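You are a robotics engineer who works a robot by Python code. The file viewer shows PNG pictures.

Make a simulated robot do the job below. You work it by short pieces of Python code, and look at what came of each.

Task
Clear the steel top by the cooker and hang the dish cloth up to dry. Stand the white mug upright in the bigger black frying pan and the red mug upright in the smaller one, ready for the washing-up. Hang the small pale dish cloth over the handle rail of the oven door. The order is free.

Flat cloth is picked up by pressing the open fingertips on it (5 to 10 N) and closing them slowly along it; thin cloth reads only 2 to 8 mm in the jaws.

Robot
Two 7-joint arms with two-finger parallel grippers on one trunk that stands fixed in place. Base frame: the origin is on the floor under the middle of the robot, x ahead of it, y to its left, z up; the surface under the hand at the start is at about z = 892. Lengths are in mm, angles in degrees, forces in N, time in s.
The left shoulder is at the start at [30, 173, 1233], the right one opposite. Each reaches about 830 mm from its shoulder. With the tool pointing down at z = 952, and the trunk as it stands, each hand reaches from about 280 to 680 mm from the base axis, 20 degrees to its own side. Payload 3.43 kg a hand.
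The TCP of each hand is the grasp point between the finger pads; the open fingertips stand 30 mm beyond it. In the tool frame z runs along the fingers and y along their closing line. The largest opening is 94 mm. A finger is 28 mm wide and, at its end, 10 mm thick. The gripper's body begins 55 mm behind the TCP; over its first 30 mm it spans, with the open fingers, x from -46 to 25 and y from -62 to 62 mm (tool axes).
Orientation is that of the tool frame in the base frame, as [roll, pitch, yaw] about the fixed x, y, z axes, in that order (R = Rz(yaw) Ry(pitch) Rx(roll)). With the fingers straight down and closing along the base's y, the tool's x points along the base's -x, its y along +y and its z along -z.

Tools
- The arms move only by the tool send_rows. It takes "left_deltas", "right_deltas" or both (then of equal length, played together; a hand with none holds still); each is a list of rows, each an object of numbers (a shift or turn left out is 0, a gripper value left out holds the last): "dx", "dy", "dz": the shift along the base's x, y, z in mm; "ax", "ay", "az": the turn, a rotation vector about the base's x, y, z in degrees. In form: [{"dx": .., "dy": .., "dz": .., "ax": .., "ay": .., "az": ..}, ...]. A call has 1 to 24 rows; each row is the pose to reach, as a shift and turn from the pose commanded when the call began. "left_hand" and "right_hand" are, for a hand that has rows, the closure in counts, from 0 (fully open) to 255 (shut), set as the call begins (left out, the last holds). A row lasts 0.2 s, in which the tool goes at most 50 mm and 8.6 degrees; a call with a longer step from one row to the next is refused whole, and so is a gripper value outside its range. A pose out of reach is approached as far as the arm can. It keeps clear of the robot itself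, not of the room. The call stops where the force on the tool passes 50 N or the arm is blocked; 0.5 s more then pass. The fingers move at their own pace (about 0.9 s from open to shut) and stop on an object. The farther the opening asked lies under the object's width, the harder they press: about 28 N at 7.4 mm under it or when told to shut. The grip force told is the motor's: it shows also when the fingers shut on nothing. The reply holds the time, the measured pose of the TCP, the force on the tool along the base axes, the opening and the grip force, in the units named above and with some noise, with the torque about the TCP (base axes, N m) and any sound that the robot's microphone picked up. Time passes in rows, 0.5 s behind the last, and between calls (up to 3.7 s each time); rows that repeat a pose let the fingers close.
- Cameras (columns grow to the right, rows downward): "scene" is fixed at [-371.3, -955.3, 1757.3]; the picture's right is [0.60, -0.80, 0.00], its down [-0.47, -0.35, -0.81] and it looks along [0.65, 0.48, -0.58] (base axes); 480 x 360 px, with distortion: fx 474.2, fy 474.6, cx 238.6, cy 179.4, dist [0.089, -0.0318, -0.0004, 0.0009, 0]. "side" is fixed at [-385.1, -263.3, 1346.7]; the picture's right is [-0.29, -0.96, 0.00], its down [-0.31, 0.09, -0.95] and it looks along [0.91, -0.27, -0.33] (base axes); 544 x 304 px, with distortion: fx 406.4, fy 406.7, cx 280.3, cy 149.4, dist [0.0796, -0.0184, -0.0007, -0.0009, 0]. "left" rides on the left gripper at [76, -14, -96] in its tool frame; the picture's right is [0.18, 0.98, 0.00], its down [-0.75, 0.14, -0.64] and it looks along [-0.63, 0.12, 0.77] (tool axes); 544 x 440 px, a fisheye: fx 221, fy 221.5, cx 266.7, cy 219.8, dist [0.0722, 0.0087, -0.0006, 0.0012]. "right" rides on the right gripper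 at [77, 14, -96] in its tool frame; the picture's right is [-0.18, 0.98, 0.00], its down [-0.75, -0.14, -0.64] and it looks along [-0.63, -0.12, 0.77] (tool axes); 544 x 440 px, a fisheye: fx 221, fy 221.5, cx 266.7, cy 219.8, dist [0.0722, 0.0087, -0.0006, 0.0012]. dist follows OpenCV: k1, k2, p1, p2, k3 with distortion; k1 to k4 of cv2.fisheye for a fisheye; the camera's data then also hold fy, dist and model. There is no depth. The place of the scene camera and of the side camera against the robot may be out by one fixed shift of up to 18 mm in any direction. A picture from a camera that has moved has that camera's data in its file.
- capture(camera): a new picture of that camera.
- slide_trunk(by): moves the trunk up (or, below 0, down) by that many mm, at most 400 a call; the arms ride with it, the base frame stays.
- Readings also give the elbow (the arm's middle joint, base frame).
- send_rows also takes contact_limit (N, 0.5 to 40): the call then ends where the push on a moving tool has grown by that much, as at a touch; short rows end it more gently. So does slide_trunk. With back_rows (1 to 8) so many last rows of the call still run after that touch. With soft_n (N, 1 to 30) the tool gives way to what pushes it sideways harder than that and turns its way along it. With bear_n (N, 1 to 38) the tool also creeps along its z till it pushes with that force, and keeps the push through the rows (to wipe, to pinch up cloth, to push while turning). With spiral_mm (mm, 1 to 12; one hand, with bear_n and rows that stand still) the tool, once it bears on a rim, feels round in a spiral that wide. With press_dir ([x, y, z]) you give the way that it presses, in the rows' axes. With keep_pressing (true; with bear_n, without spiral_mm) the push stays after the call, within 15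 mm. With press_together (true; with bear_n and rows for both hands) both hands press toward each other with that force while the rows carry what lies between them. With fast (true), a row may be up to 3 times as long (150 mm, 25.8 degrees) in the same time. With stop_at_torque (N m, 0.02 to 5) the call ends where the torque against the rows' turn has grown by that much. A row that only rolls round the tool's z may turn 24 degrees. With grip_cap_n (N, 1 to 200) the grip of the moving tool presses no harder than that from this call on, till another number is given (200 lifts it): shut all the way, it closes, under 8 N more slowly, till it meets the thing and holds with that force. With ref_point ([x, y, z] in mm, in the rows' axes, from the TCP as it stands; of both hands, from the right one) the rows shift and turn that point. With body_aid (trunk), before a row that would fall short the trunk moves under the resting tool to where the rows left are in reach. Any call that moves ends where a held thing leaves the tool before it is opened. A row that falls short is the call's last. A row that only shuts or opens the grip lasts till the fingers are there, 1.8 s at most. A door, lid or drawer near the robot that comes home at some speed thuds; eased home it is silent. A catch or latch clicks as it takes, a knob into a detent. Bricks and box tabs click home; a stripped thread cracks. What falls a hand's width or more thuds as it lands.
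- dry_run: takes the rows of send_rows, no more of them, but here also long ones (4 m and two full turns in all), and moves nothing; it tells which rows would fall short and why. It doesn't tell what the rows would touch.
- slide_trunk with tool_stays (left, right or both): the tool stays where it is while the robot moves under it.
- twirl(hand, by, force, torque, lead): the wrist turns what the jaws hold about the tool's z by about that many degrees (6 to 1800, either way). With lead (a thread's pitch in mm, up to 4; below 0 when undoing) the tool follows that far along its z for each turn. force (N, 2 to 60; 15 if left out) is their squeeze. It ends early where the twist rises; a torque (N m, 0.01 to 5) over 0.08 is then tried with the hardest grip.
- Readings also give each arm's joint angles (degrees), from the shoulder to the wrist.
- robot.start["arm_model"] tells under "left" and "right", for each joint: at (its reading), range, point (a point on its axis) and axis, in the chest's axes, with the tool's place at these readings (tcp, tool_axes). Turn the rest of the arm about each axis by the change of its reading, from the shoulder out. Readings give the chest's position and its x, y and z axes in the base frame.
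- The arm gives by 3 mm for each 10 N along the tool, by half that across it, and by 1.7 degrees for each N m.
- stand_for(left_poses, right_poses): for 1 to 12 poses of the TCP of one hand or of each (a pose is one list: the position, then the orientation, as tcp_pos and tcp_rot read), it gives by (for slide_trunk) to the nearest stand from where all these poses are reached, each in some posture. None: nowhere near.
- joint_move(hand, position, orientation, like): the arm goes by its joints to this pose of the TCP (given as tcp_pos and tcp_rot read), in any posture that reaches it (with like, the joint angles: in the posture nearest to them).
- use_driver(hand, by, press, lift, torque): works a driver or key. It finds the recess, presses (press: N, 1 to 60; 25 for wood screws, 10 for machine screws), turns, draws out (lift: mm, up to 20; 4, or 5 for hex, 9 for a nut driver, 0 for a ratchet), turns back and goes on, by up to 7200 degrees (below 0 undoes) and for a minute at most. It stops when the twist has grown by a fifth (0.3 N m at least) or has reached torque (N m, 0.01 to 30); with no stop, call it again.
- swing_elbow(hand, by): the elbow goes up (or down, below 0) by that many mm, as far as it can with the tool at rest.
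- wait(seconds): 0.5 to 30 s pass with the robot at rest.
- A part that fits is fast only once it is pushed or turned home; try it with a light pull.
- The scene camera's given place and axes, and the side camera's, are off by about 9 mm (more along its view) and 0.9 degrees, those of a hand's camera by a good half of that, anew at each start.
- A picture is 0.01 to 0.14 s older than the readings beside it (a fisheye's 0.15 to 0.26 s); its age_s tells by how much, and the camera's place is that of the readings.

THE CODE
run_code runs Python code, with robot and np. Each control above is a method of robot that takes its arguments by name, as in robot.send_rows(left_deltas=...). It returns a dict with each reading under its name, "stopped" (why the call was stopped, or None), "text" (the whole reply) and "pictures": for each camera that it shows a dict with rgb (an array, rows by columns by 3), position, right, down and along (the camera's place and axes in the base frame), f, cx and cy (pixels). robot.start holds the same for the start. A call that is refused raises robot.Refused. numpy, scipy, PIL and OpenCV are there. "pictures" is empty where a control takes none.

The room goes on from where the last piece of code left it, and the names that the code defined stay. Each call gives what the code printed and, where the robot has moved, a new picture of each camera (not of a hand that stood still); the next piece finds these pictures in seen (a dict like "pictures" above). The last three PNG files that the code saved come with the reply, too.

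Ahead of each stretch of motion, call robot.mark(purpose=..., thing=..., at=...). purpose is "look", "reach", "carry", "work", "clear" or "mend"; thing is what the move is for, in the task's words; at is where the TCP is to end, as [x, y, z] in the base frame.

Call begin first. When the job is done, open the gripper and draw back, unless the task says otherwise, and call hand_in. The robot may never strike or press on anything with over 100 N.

Request:
begin()

```text
The code runs in /workdir/runs/start0.
clock: 0.0
left_tcp_pos: [427.7, -45.0, 1245.1]
left_tcp_rot: [-180.0, 0.0, -180.0]
left_ft_force: [0.0, 0.2, 0.0]
left_ft_torque: [-0.01, 0.01, 0.01]
left_grip_width: 93.7
left_finger_force: 0.0
left_joint angles: [-34.4, 34.1, 1.1, 86.1, -17.7, 72.5, 42.6]
left_elbow: [204.2, 145.9, 1506.2]
right_tcp_pos: [384.4, -401.3, 1202.8]
right_tcp_rot: [-179.9, 0.0, -180.0]
right_ft_force: [-0.4, 0.9, 1.0]
right_ft_torque: [0.01, 0.02, 0.01]
right_grip_width: 94.0
right_finger_force: 0.1
right_joint angles: [20.1, 10.7, -4.2, 99.1, -19.6, 63.1, -16.4]
right_elbow: [117.4, -312.0, 1514.3]
trunk travel left (down, up): [-350.0, 60.0]
chest position: [-0.3, 0.4, 1232.1]
chest axes: [[1.0, 0.0004, 0.0], [-0.0004, 1.0, 0.0], [0.0, 0.0, 1.0]]
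at 0 s; pictures: scene, right, left, side
```

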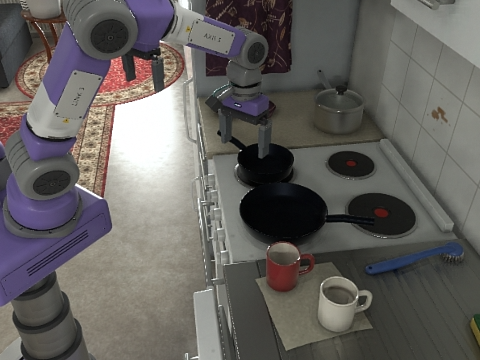

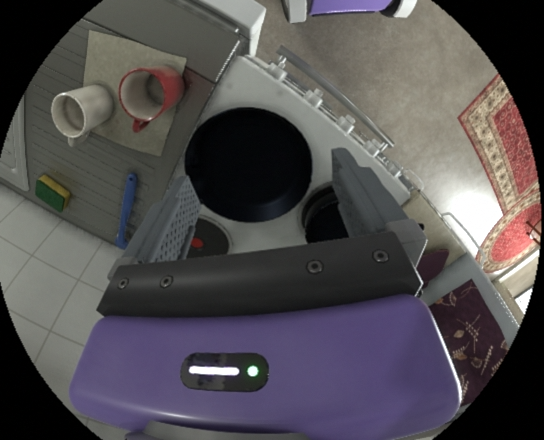

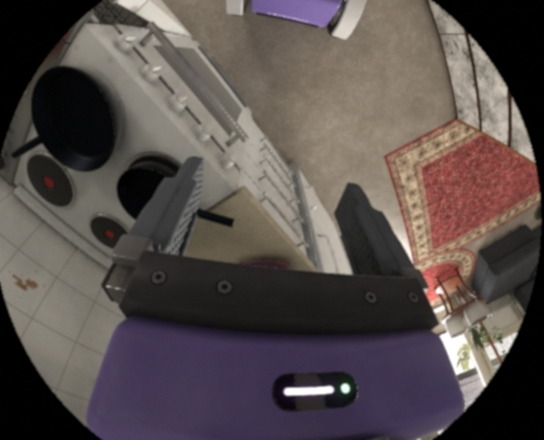

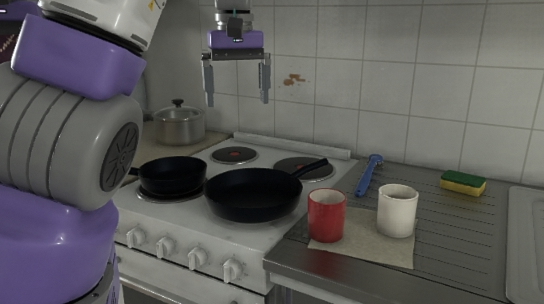

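```python
import cv2, numpy as np
from PIL import Image
S=robot.start
print(S.keys())
for k,v in S['pictures'].items():
    print(k,{a:(b if a!='rgb' else b.shape) for a,b in v.items()})
print(S['arm_model'])
def up(p,name,s=3,box=None):
    im=p['rgb'] if isinstance(p,dict) else p
    if box: im=im[box[1]:box[3],box[0]:box[2]]
    im=cv2.resize(im,None,fx=s,fy=s,interpolation=cv2.INTER_CUBIC)
    Image.fromarray(im).save(name)
P0=S['pictures']
up(P0['scene'],'a.png',3);up(P0['side'],'b.png',3);up(P0['right'],'c.png',3)
```

```text
dict_keys(['stopped', 'text', 'clock', 'left_tcp_pos', 'left_tcp_rot', 'left_ft_force', 'left_ft_torque', 'left_grip_width', 'left_finger_force', 'left_joint angles', 'left_elbow', 'right_tcp_pos', 'right_tcp_rot', 'right_ft_force', 'right_ft_torque', 'right_grip_width', 'right_finger_force', 'right_joint angles', 'right_elbow', 'trunk travel left (down, up)', 'chest position', 'chest axes', 'pictures', 'arm_model'])
scene {'position': array([-371.3, -955.3, 1757.3]), 'right': array([ 0.5968, -0.8024,  0.    ]), 'down': array([-0.4687, -0.3486, -0.8116]), 'along': array([ 0.6513,  0.4844, -0.5842]), 'f': 474.2, 'cx': 238.6, 'cy': 179.4, 'fy': 474.6, 'dist': array([ 0.089 , -0.0318, -0.0004,  0.0009,  0.    ]), 'model': 'radial', 'age_s': 0.025, 'rgb': (360, 480, 3)}
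right {'position': array([ 306.4, -388.2, 1299.2]), 'right': array([0.1831, 0.9831, 0.0027]), 'down': array([ 0.7536, -0.142 ,  0.6418]), 'along': array([ 0.6314, -0.1155, -0.7668]), 'f': 221.0, 'cx': 266.7, 'cy': 219.8, 'fy': 221.5, 'dist': array([ 0.0722,  0.0087, -0.0006,  0.0012]), 'model': 'fisheye', 'age_s': 0.22, 'rgb': (440, 544, 3)}
left {'position': array([ 349.6,  -57.5, 1339.7]), 'right': array([-0.1856,  0.9827,  0.0012]), 'down': array([0.754 , 0.1416, 0.6416]), 'along': array([ 0.6302,  0.1199, -0.7671]), 'f': 221.0, 'cx': 266.7, 'cy': 219.8, 'fy': 221.5, 'dist': array([ 0.0722,  0.0087, -0.0006,  0.0012]), 'model': 'fisheye', 'age_s': 0.25, 'rgb': (440, 544, 3)}
side {'position': array([-385.1, -263.3, 1346.7]), 'right': array([-0.2853, -0.9584,  0.    ]), 'down': array([-0.3121,  0.0929, -0.9455]), 'along': array([ 0.9062, -0.2698, -0.3256]), 'f': 406.4, 'cx': 280.3, 'cy': 149.4, 'fy': 406.7, 'dist': array([ 0.0796, -0.0184, -0.0007, -0.0009,  0.    ]), 'model': 'radial', 'age_s': 0.042, 'rgb': (304, 544, 3)}
{'left': {'at': [-34.36, 34.13, 1.07, 86.06, -17.69, 72.54, 42.56], 'range': [[-129.0, 129.0], [-84.0, 118.0], [-147.0, 147.0], [2.0, 147.0], [-164.0, 164.0], [-115.0, 115.0], [-172.0, 172.0]], 'point': [[30.0, 119.2, -148.5], [30.0, 173.4, 0.0], [74.8, 172.1, 85.7], [203.2, 146.1, 272.9], [284.9, 85.8, 276.6], [427.2, -44.7, 215.9], [427.2, -44.7, 145.9]], 'axis': [[0.0, 0.3429, 0.9394], [0.5644, 0.7755, -0.2831], [-0.4632, 0.0136, -0.8862], [0.577, 0.7636, -0.2899], [-0.7029, 0.645, 0.2998], [0.6761, 0.7368, 0.0001], [-0.0002, 0.0001, 1.0]], 'slides': [False, False, False, False, False, False, False], 'tcp': [427.2, -44.7, 10.9], 'tool_axes': [[-1.0, -0.0004, -0.0002], [-0.0004, 1.0, -0.0001], [0.0002, -0.0001, -1.0]]}, 'right': {'at': [20.09, 10.71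, -4.22, 99.11, -19.63, 63.13, -16.36], 'range': [[-129.0, 129.0], [-84.0, 118.0], [-147.0, 147.0], [2.0, 147.0], [-164.0, 164.0], [-115.0, 115.0], [-172.0, 172.0]], 'point': [[30.0, -119.2, -148.5], [30.0, -173.4, 0.0], [46.9, -211.8, 87.2], [118.0, -312.7, 279.4], [210.7, -352.2, 266.2], [383.9, -403.0, 174.7], [384.0, -403.0, 104.7]], 'axis': [[0.0, 0.3429, -0.9394], [0.3435, 0.8822, 0.322], [0.1745, -0.3969, 0.9011], [0.4105, 0.8612, 0.2998], [0.8561, -0.2508, -0.4519], [0.2812, 0.9597, 0.0002], [0.0001, 0.0002, -1.0]], 'slides': [False, False, False, False, False, False, False], 'tcp': [384.0, -403.0, -30.3], 'tool_axes': [[-1.0, -0.0004, -0.0001], [-0.0004, 1.0, 0.0001], [0.0001, 0.0002, -1.0]]}}
at 0 s; pictures: a.png, b.png, c.png
```

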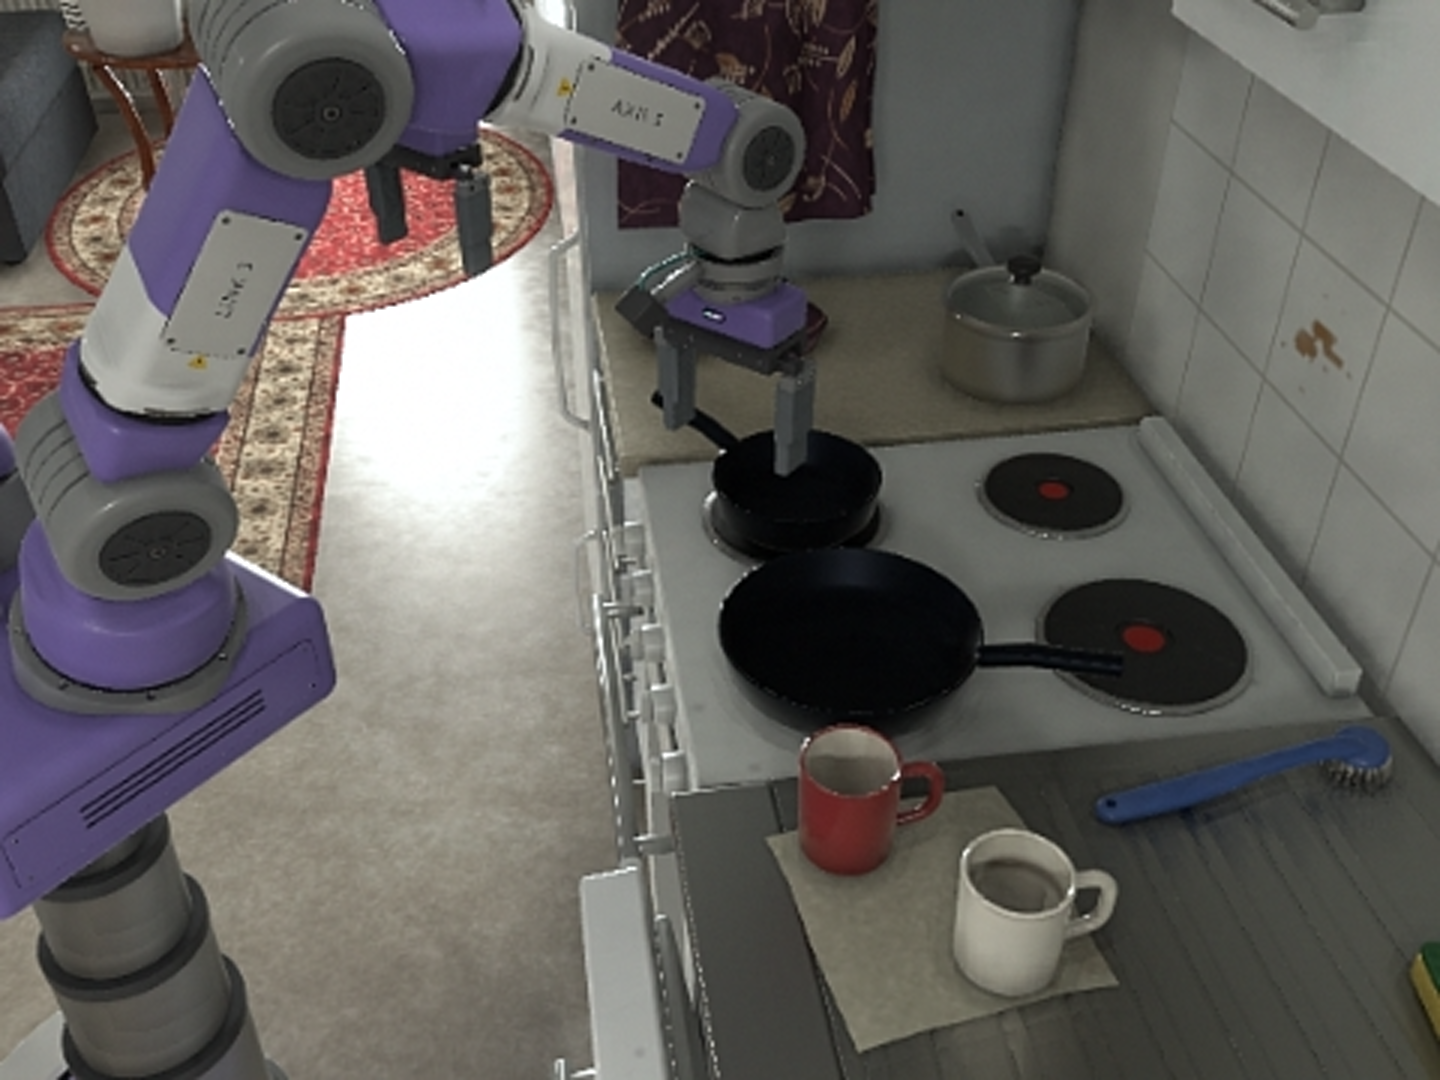

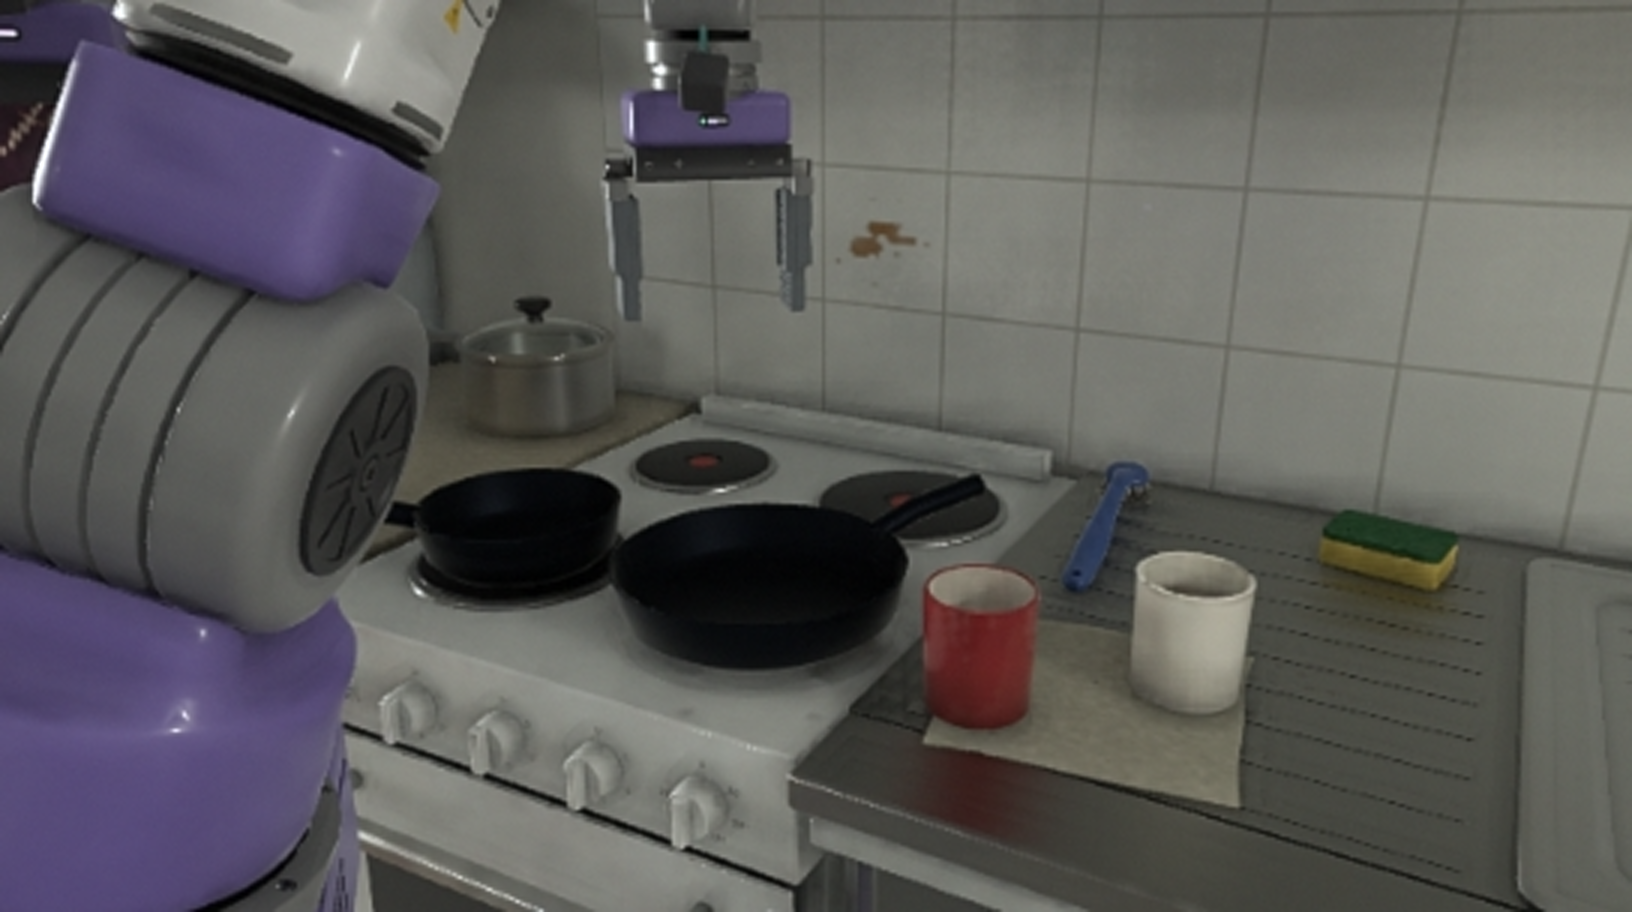

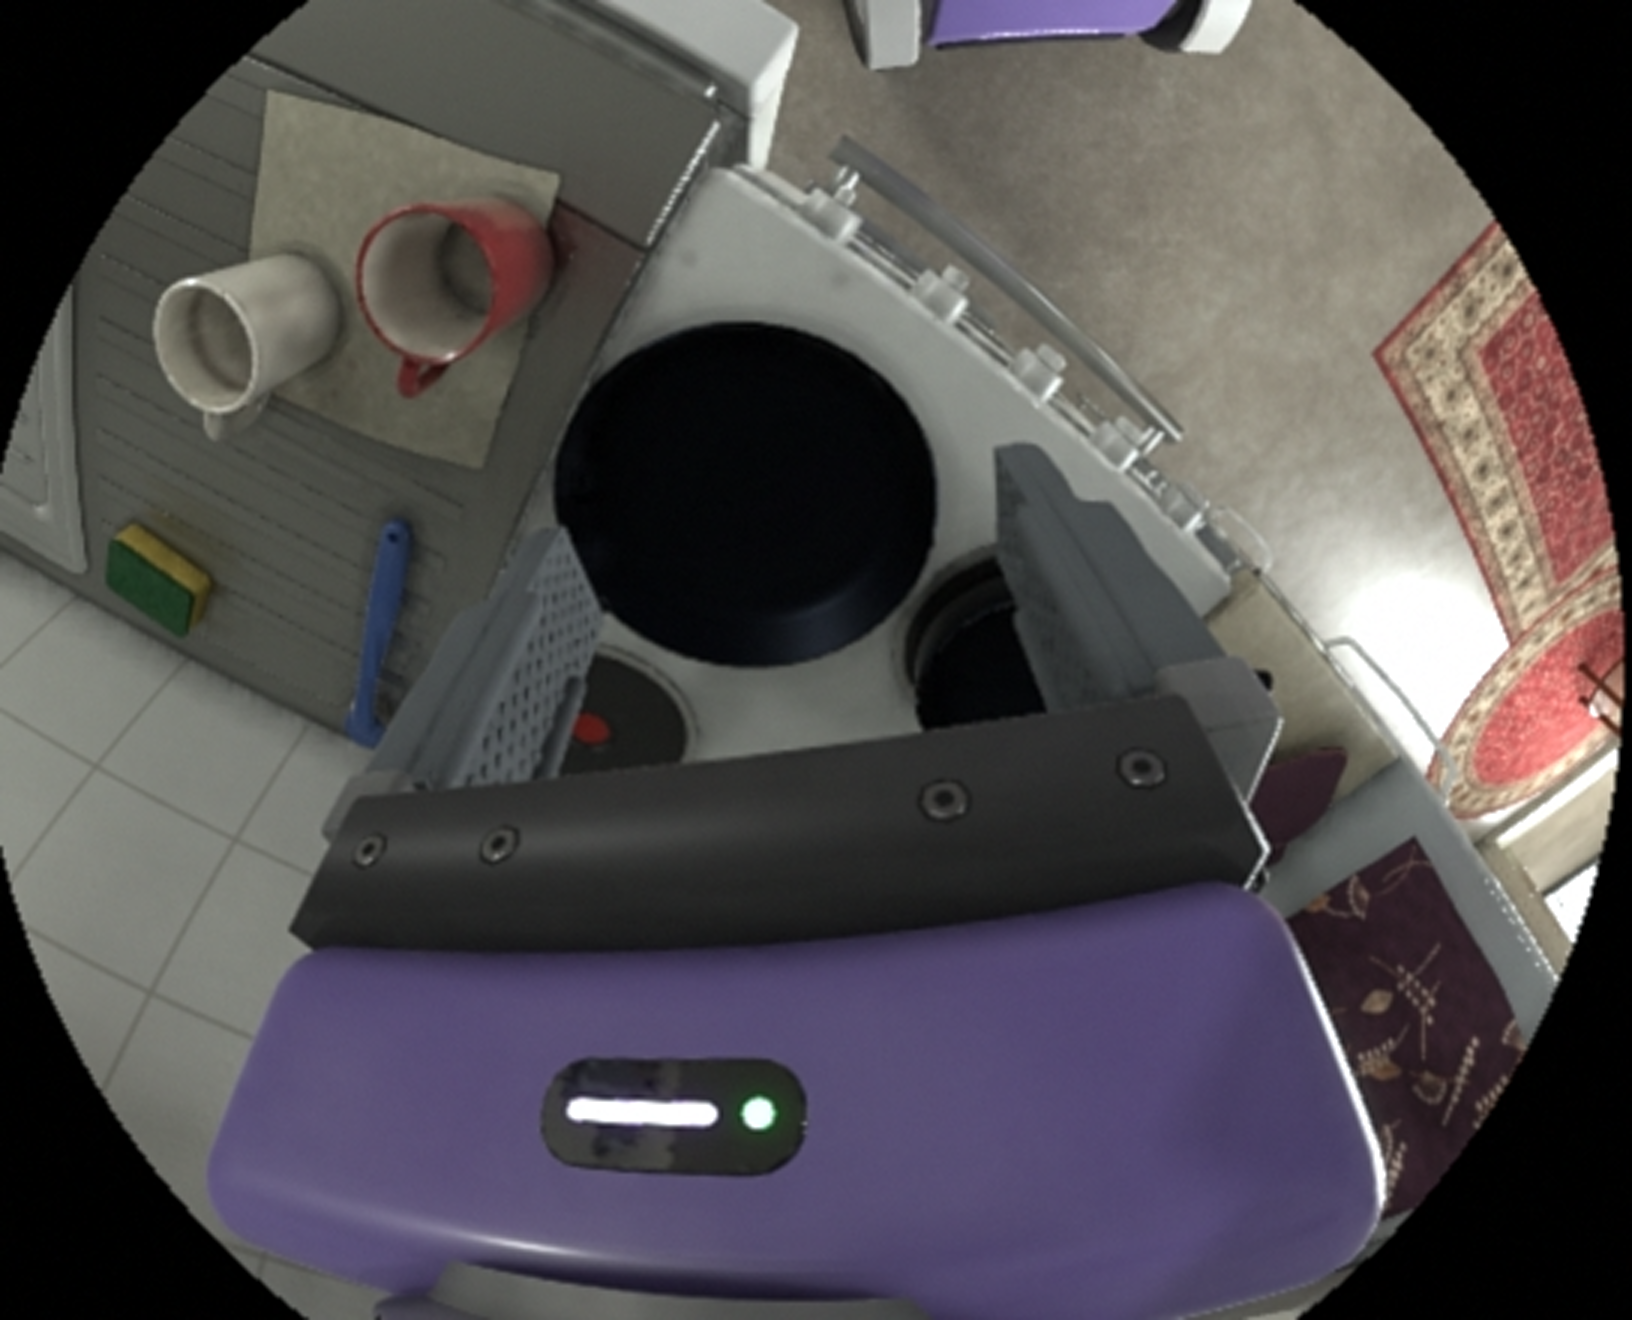

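```python
from scipy.spatial.transform import Rotation as Rot
from scipy.optimize import least_squares
def KD(p):
    K=np.array([[p['f'],0,p['cx']],[0,p['fy'],p['cy']],[0,0,1.]]);return K,np.array(p['dist'],float)
def RC(p):
    M=np.array([p['right'],p['down'],p['along']],float)
    u,s,vt=np.linalg.svd(M);return u@vt
def ray(p,uv):
    K,D=KD(p);a=np.array(uv,float).reshape(-1,1,2)
    if p['model']=='fisheye':
        x=(a[:,0,0]-K[0,2])/K[0,0];y=(a[:,0,1]-K[1,2])/K[1,1];td=np.hypot(x,y)+1e-12;t=td.copy()
        for i in range(30):
            f=t*(1+D[0]*t**2+D[1]*t**4+D[2]*t**6+D[3]*t**8)-td
            df=1+3*D[0]*t**2+5*D[1]*t**4+7*D[2]*t**6+9*D[3]*t**8
            t-=f/df
        d=np.c_[np.sin(t)*x/td,np.sin(t)*y/td,np.cos(t)]
    else:
        n=cv2.undistortPoints(a,K,D).reshape(-1,2);d=np.c_[n,np.ones(len(n))]
    d=d@RC(p);d/=np.linalg.norm(d,axis=1)[:,None]
    return d[0] if np.ndim(uv)==1 else d
def proj(p,X):
    K,D=KD(p);X=np.array(X,float);c=(X.reshape(-1,3)-p['position'])@RC(p).T
    if p['model']=='fisheye':
        r=np.hypot(c[:,0],c[:,1])+1e-12;t=np.arctan2(r,c[:,2]);td=t*(1+D[0]*t**2+D[1]*t**4+D[2]*t**6+D[3]*t**8)
        o=np.c_[K[0,0]*td*c[:,0]/r+K[0,2],K[1,1]*td*c[:,1]/r+K[1,2]]
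    else:
        o=cv2.projectPoints(c,np.zeros(3),np.zeros(3),K,D)[0].reshape(-1,2)
    return o[0] if X.ndim==1 else o
def onz(p,uv,z):
    d=ray(p,uv);o=np.array(p['position'])
    if d.ndim==1: return o+d*(z-o[2])/d[2]
    return o+d*((z-o[2])/d[:,2])[:,None]
def tri(obs):
    A=np.zeros((3,3));b=np.zeros(3)
    for p,uv in obs:
        d=ray(p,uv);M=np.eye(3)-np.outer(d,d);A+=M;b+=M@p['position']
    X=np.linalg.solve(A,b)
    return X,[np.round(proj(p,X)-uv,1) for p,uv in obs]
def zoom(p,name,box,s=6,gamma=1.0,step=10,pts=None):
    im=p['rgb'][box[1]:box[3],box[0]:box[2]]
    im=(255*(im/255.)**gamma).astype(np.uint8)
    im=np.ascontiguousarray(cv2.resize(im,None,fx=s,fy=s,interpolation=cv2.INTER_CUBIC))
    f=lambda u,v:(int(round((u-box[0]+.5)*s-.5)),int(round((v-box[1]+.5)*s-.5)))
    for u in range(-(-box[0]//step)*step,box[2],step):
        x=f(u,0)[0];cv2.line(im,(x,0),(x,8),(255,255,0),1);cv2.putText(im,str(u),(x-12,20),0,.38,(255,255,0),1)
    for v in range(-(-box[1]//step)*step,box[3],step):
        y=f(0,v)[1];cv2.line(im,(0,y),(8,y),(255,255,0),1);cv2.putText(im,str(v),(10,y+4),0,.38,(255,255,0),1)
    if pts is not None:
        for q in proj(p,np.array(pts).reshape(-1,3)):
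            if abs(q).max()<2000: cv2.circle(im,f(*q),2,(0,255,0),-1)
    Image.fromarray(im).save(name)
np.set_printoptions(precision=1,suppress=True,linewidth=150)
u3=lambda x,y:np.array([(x+.5)/3-.5,(y+.5)/3-.5])
sc,sd,rt,lf=P0['scene'],P0['side'],P0['right'],P0['left']
pts={'clothA(front,stove side)':[(sc,u3(767,839)),(sd,u3(923,742)),(rt,u3(559,176))],
'clothB(front, far)':[(sc,u3(860,1048)),(sd,u3(1240,806)),(rt,u3(268,91))],
'clothC':[(sc,u3(1117,983)),(sd,u3(1253,657))],
'clothD':[(sc,u3(995,786)),(rt,u3(482,467))],
'red dot big':[(sc,u3(1143,638)),(rt,u3(590,729)),(lf,(50,182.5))],
'red dot small':[(sc,u3(1053,490)),(sd,u3(704,462)),(lf,(109.5,232))],
'brush hole':[(sc,u3(1109,805)),(sd,u3(1077,571)),(rt,u3(395,537))],
'steel corner':[(sc,u3(671,794)),(sd,u3(792,775)),(rt,u3(714,97))],
}
for k,o in pts.items(): print(k,*tri(o))
up(lf,'a.png',3)
zoom(rt,'b.png',(230,20,430,200),7)
zoom(lf,'c.png',(90,0,290,180),7)
```

```text
clothA(front,stove side) [ 275.9 -517.4  899.6] [array([-2.1,  0.9]), array([ 0.5, -0.7]), array([-0.5,  2.5])]
clothB(front, far) [ 159.7 -676.6  899. ] [array([-2.1,  1.7]), array([-0.8, -1.1]), array([-0.9,  2.2])]
clothC [ 320.8 -796.3  896.9] [array([-0. ,  0.9]), array([-0.5, -0.7])]
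clothD [ 434.5 -635.1  898.8] [array([-2.3,  1.6]), array([-1. ,  3.2])]
red dot big [ 696.3 -655.6  890.2] [array([-1.2,  2.2]), array([0.4, 2.3]), array([-0.5,  0. ])]
red dot small [ 869.7 -479.2  894.7] [array([-1.2,  1.7]), array([0.2, 0.5]), array([-0.9,  2.3])]
brush hole [ 461.7 -721.9  911.3] [array([-1.7,  0.9]), array([-0.2,  0.8]), array([-1.3,  2.6])]
steel corner [ 261.3 -425.8  903.7] [array([-4. ,  1.4]), array([ 1.5, -1.9]), array([-0.9,  4.7])]
at 0 s; pictures: a.png, b.png, c.png
```

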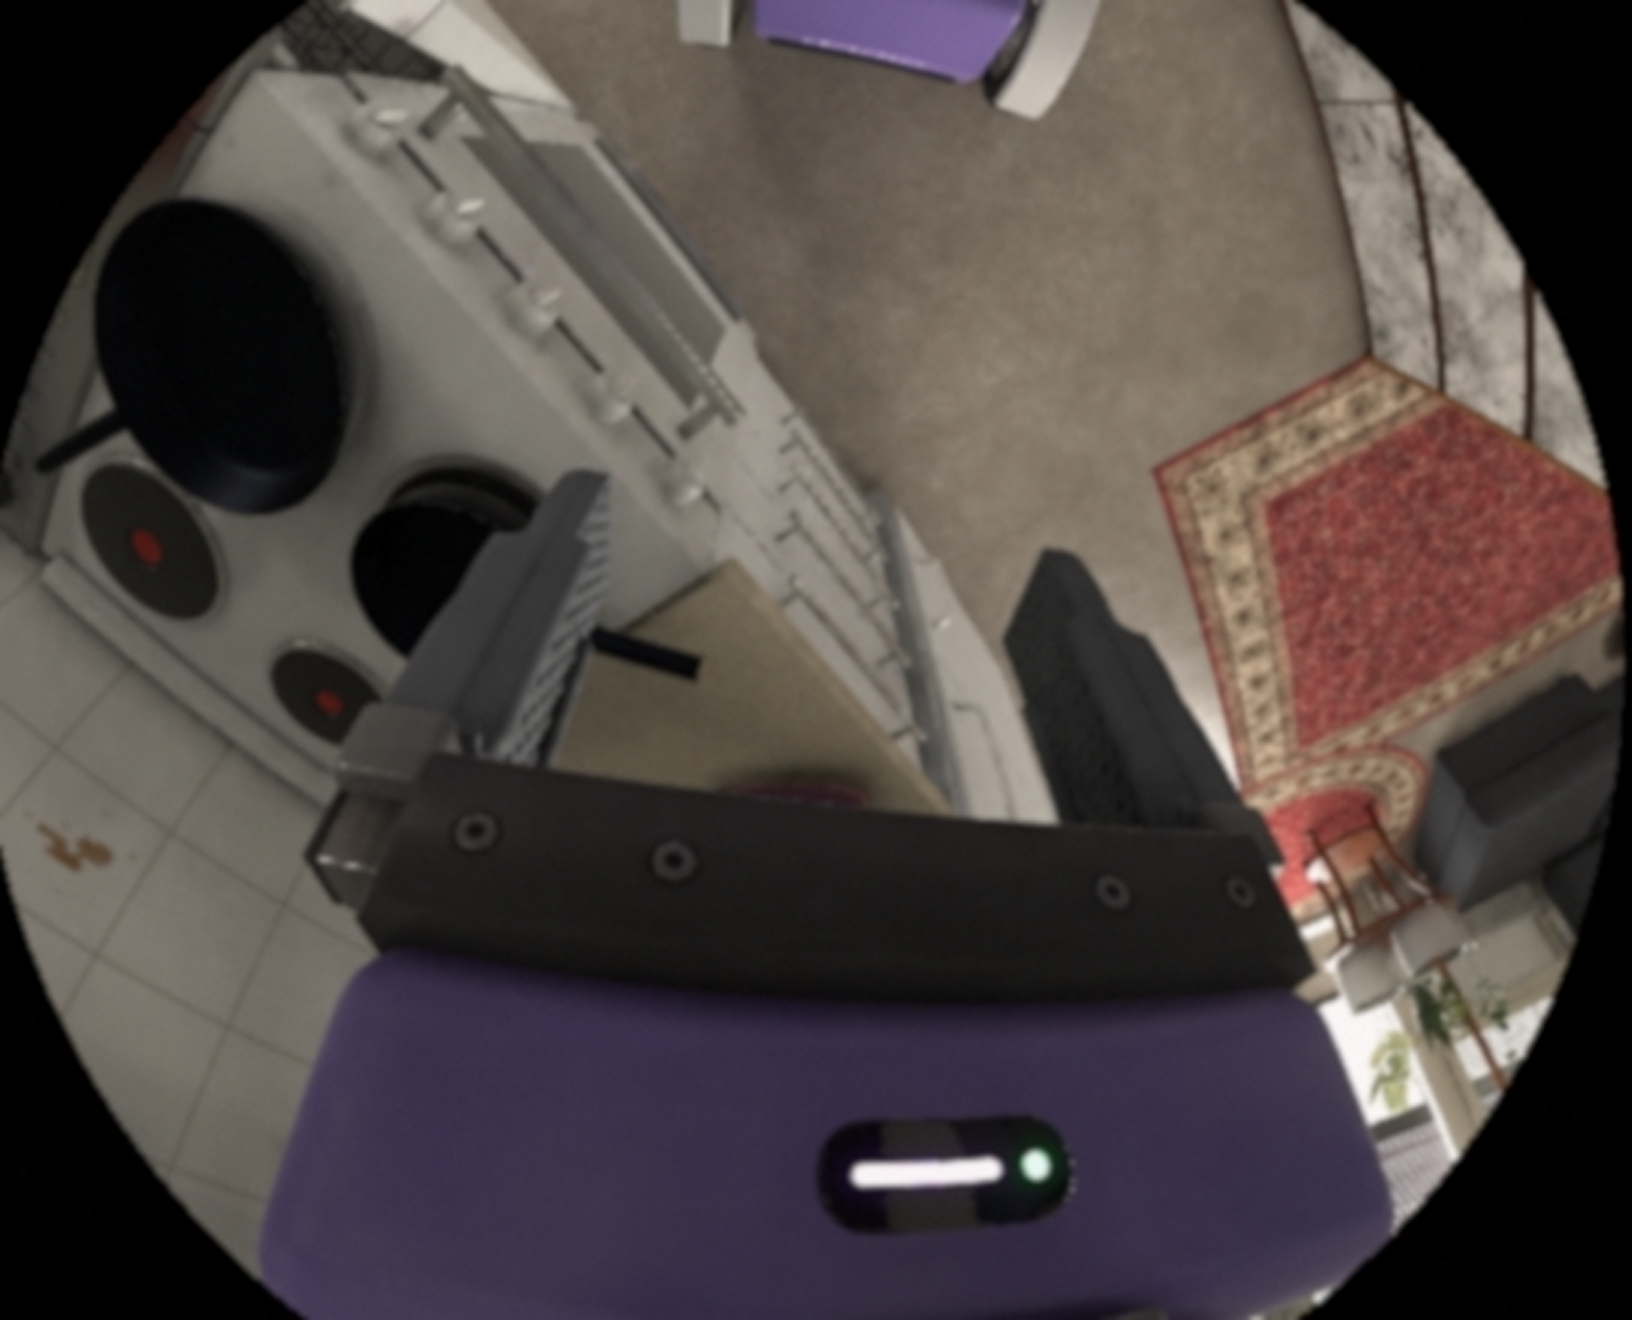

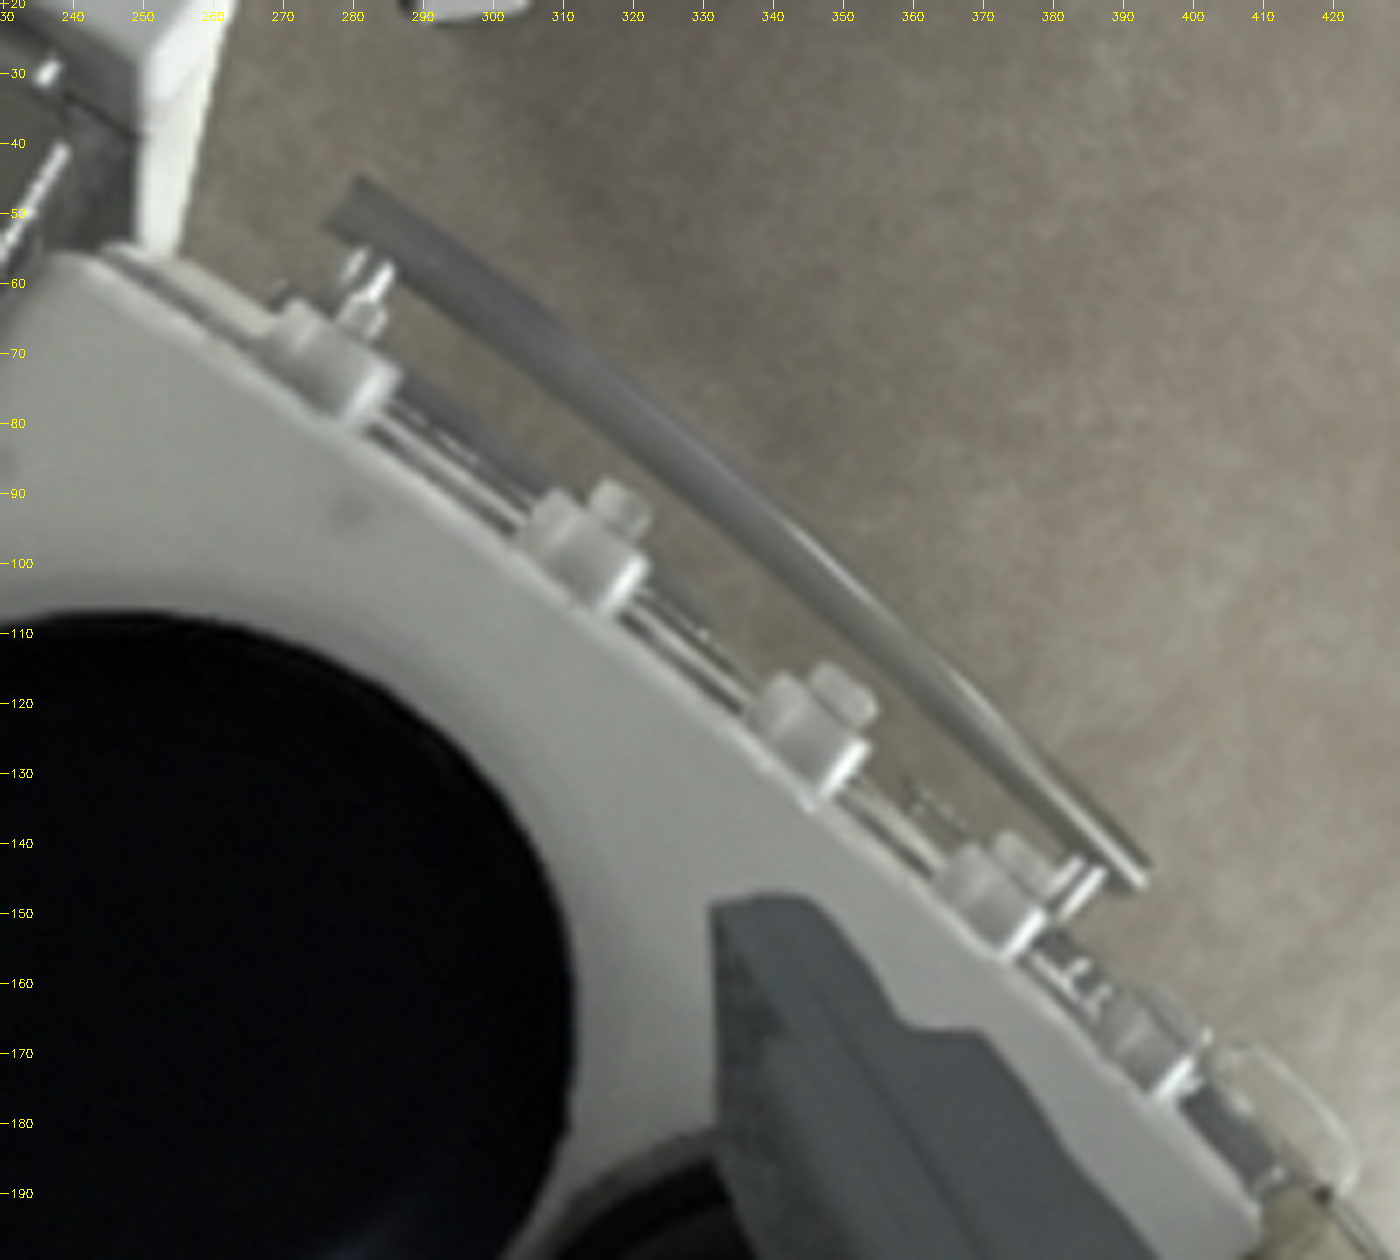

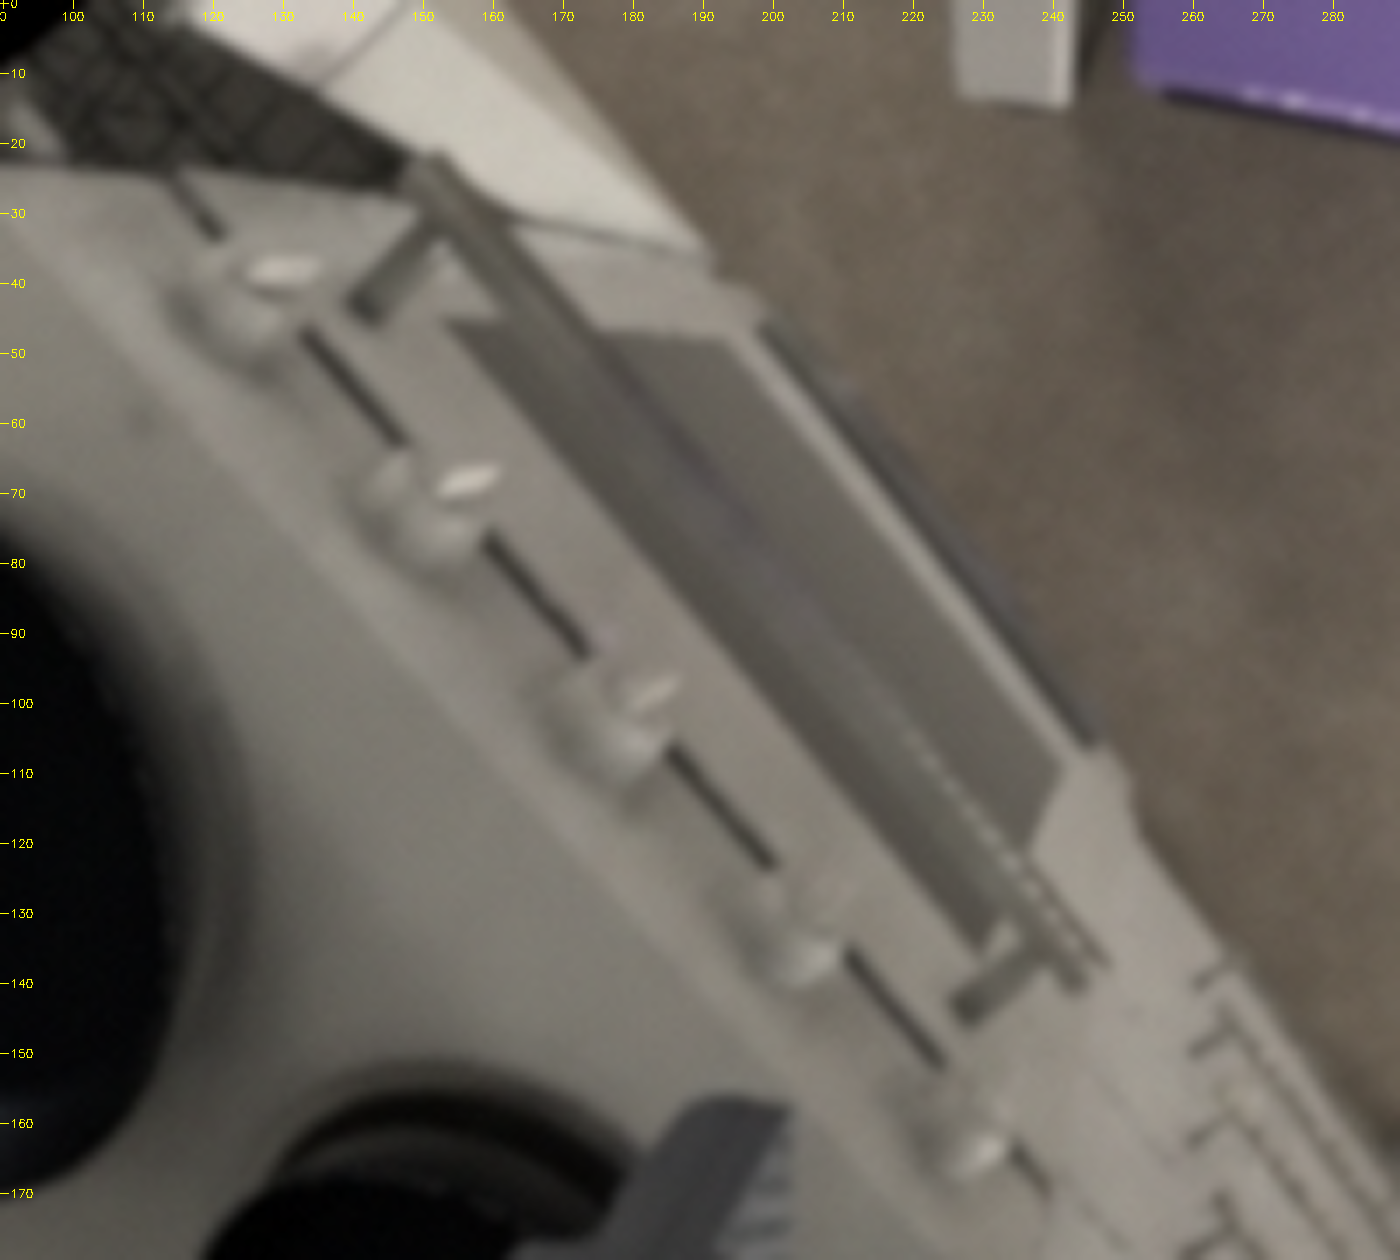

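```python
zoom(sc,'a.png',(180,200,400,360),6,0.8)
zoom(sd,'b.png',(240,160,440,290),7,0.8)
zoom(rt,'c.png',(30,10,250,200),6,0.8)
```

```text
at 0 s; pictures: a.png, b.png, c.png
```

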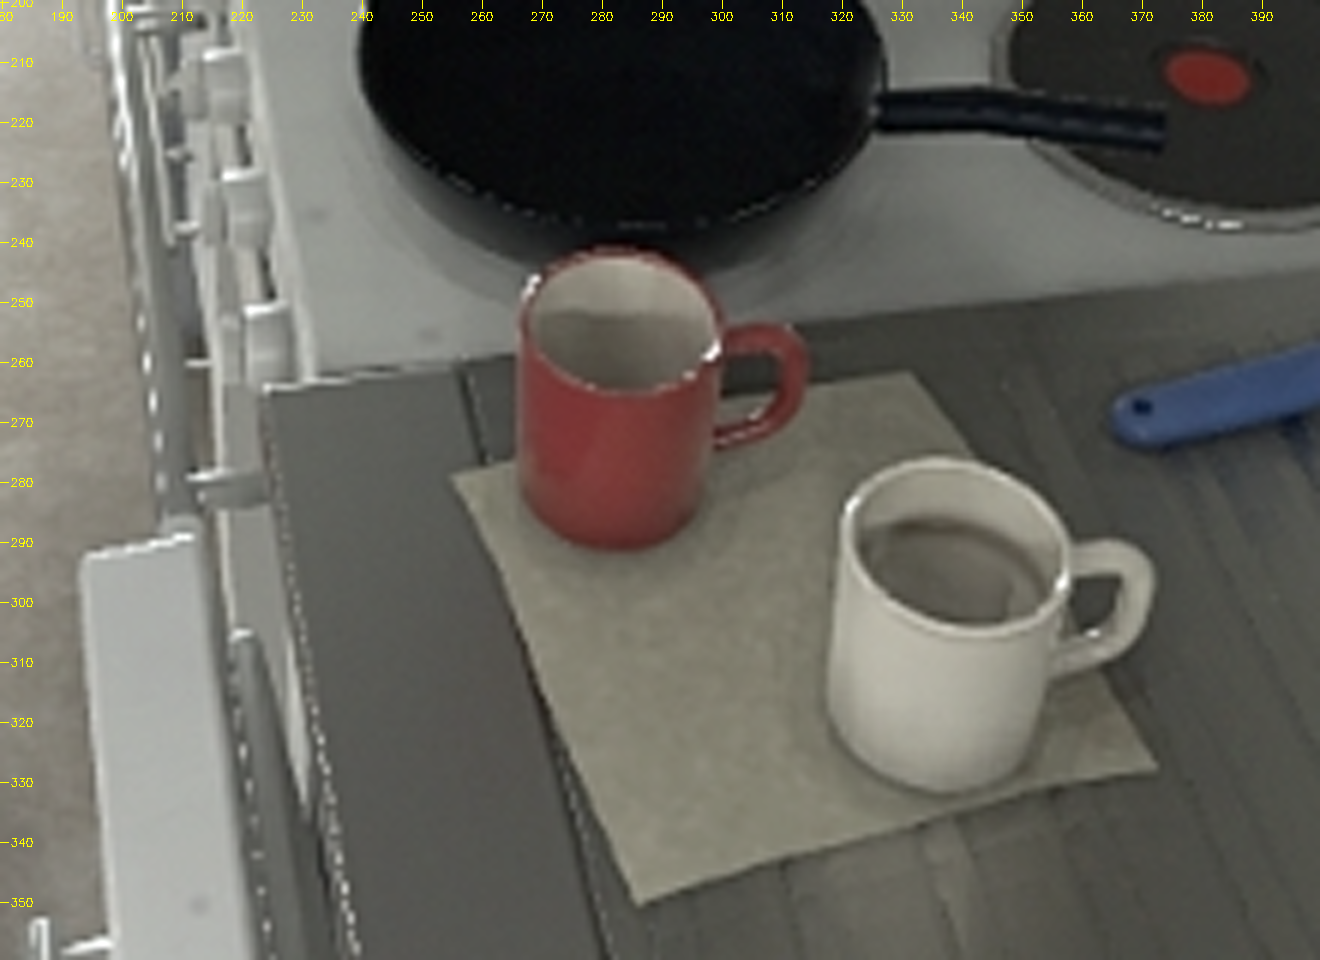

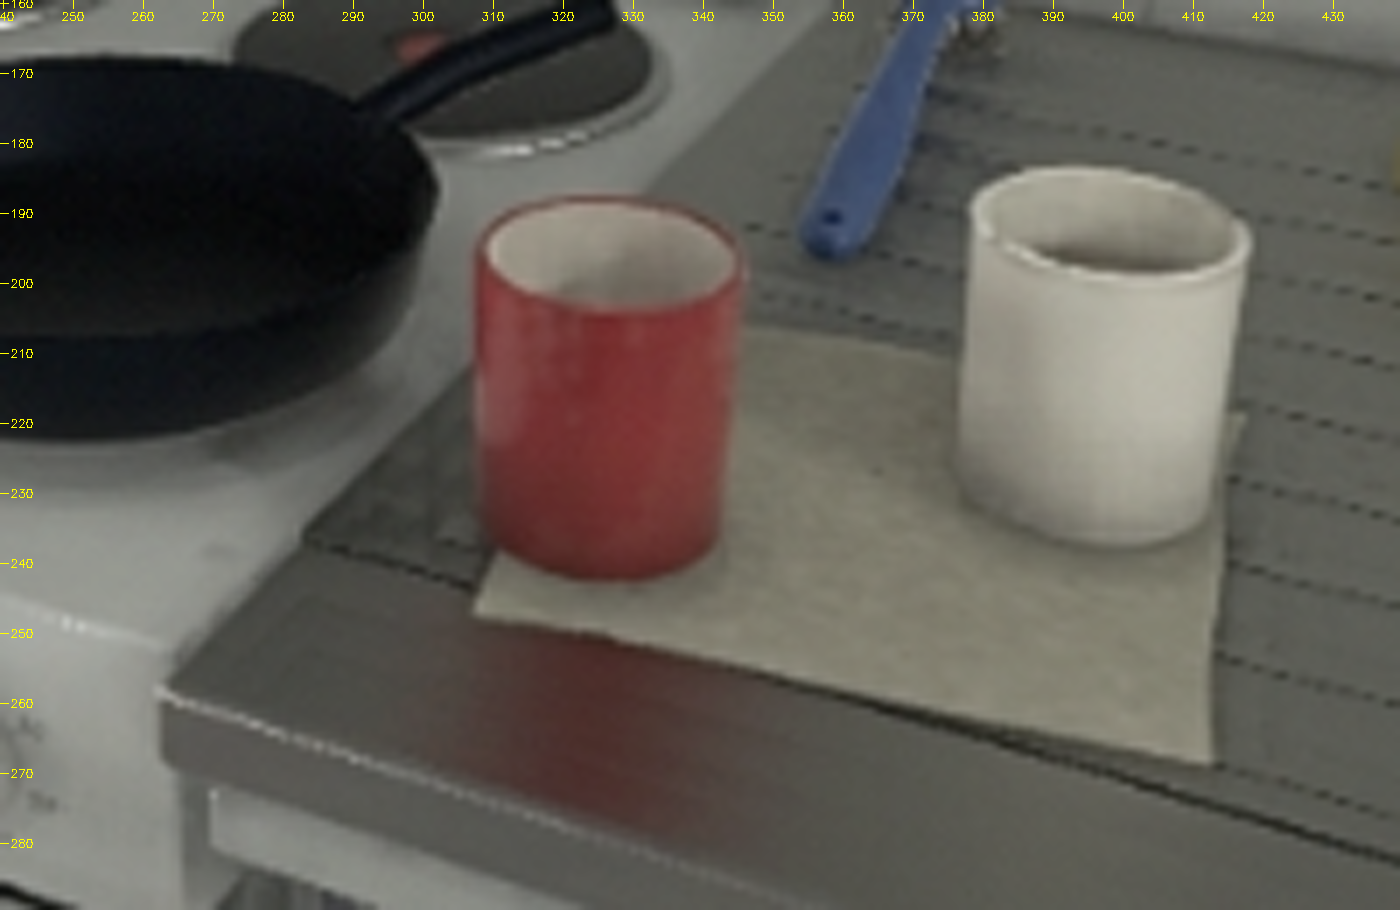

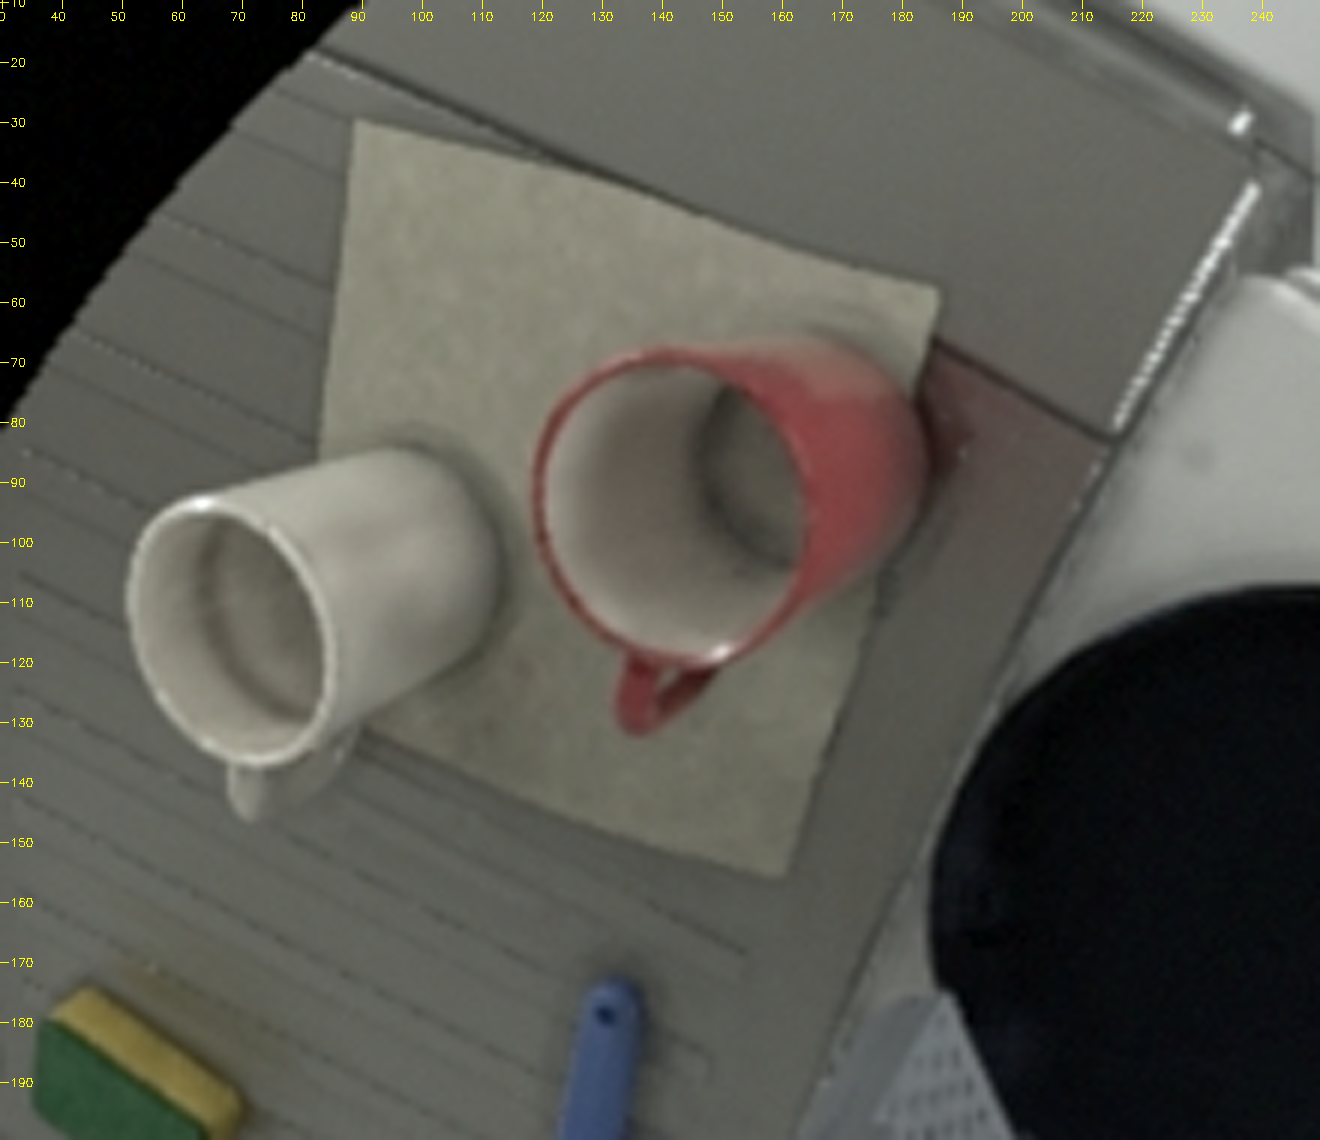

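```python
def toolpts(pos,rot,P):
    return np.array(pos)+np.array(P,float)@Rot.from_euler('xyz',rot,degrees=True).as_matrix().T
tipsR=toolpts(S['right_tcp_pos'],S['right_tcp_rot'],[[sx*14,sy*y,30] for sx in(-1,1) for sy in (-1,1) for y in (47,57)])
tipsL=toolpts(S['left_tcp_pos'],S['left_tcp_rot'],[[sx*14,sy*y,30] for sx in(-1,1) for sy in (-1,1) for y in (47,57)])
zoom(sc,'a.png',(110,50,340,250),6,0.6,pts=np.r_[tipsR,tipsL])
zoom(sd,'b.png',(100,50,340,304),5,0.6,pts=tipsR)
zoom(rt,'c.png',(150,90,430,270),5,0.5,pts=tipsR)
```

```text
at 0 s; pictures: a.png, b.png, c.png
```

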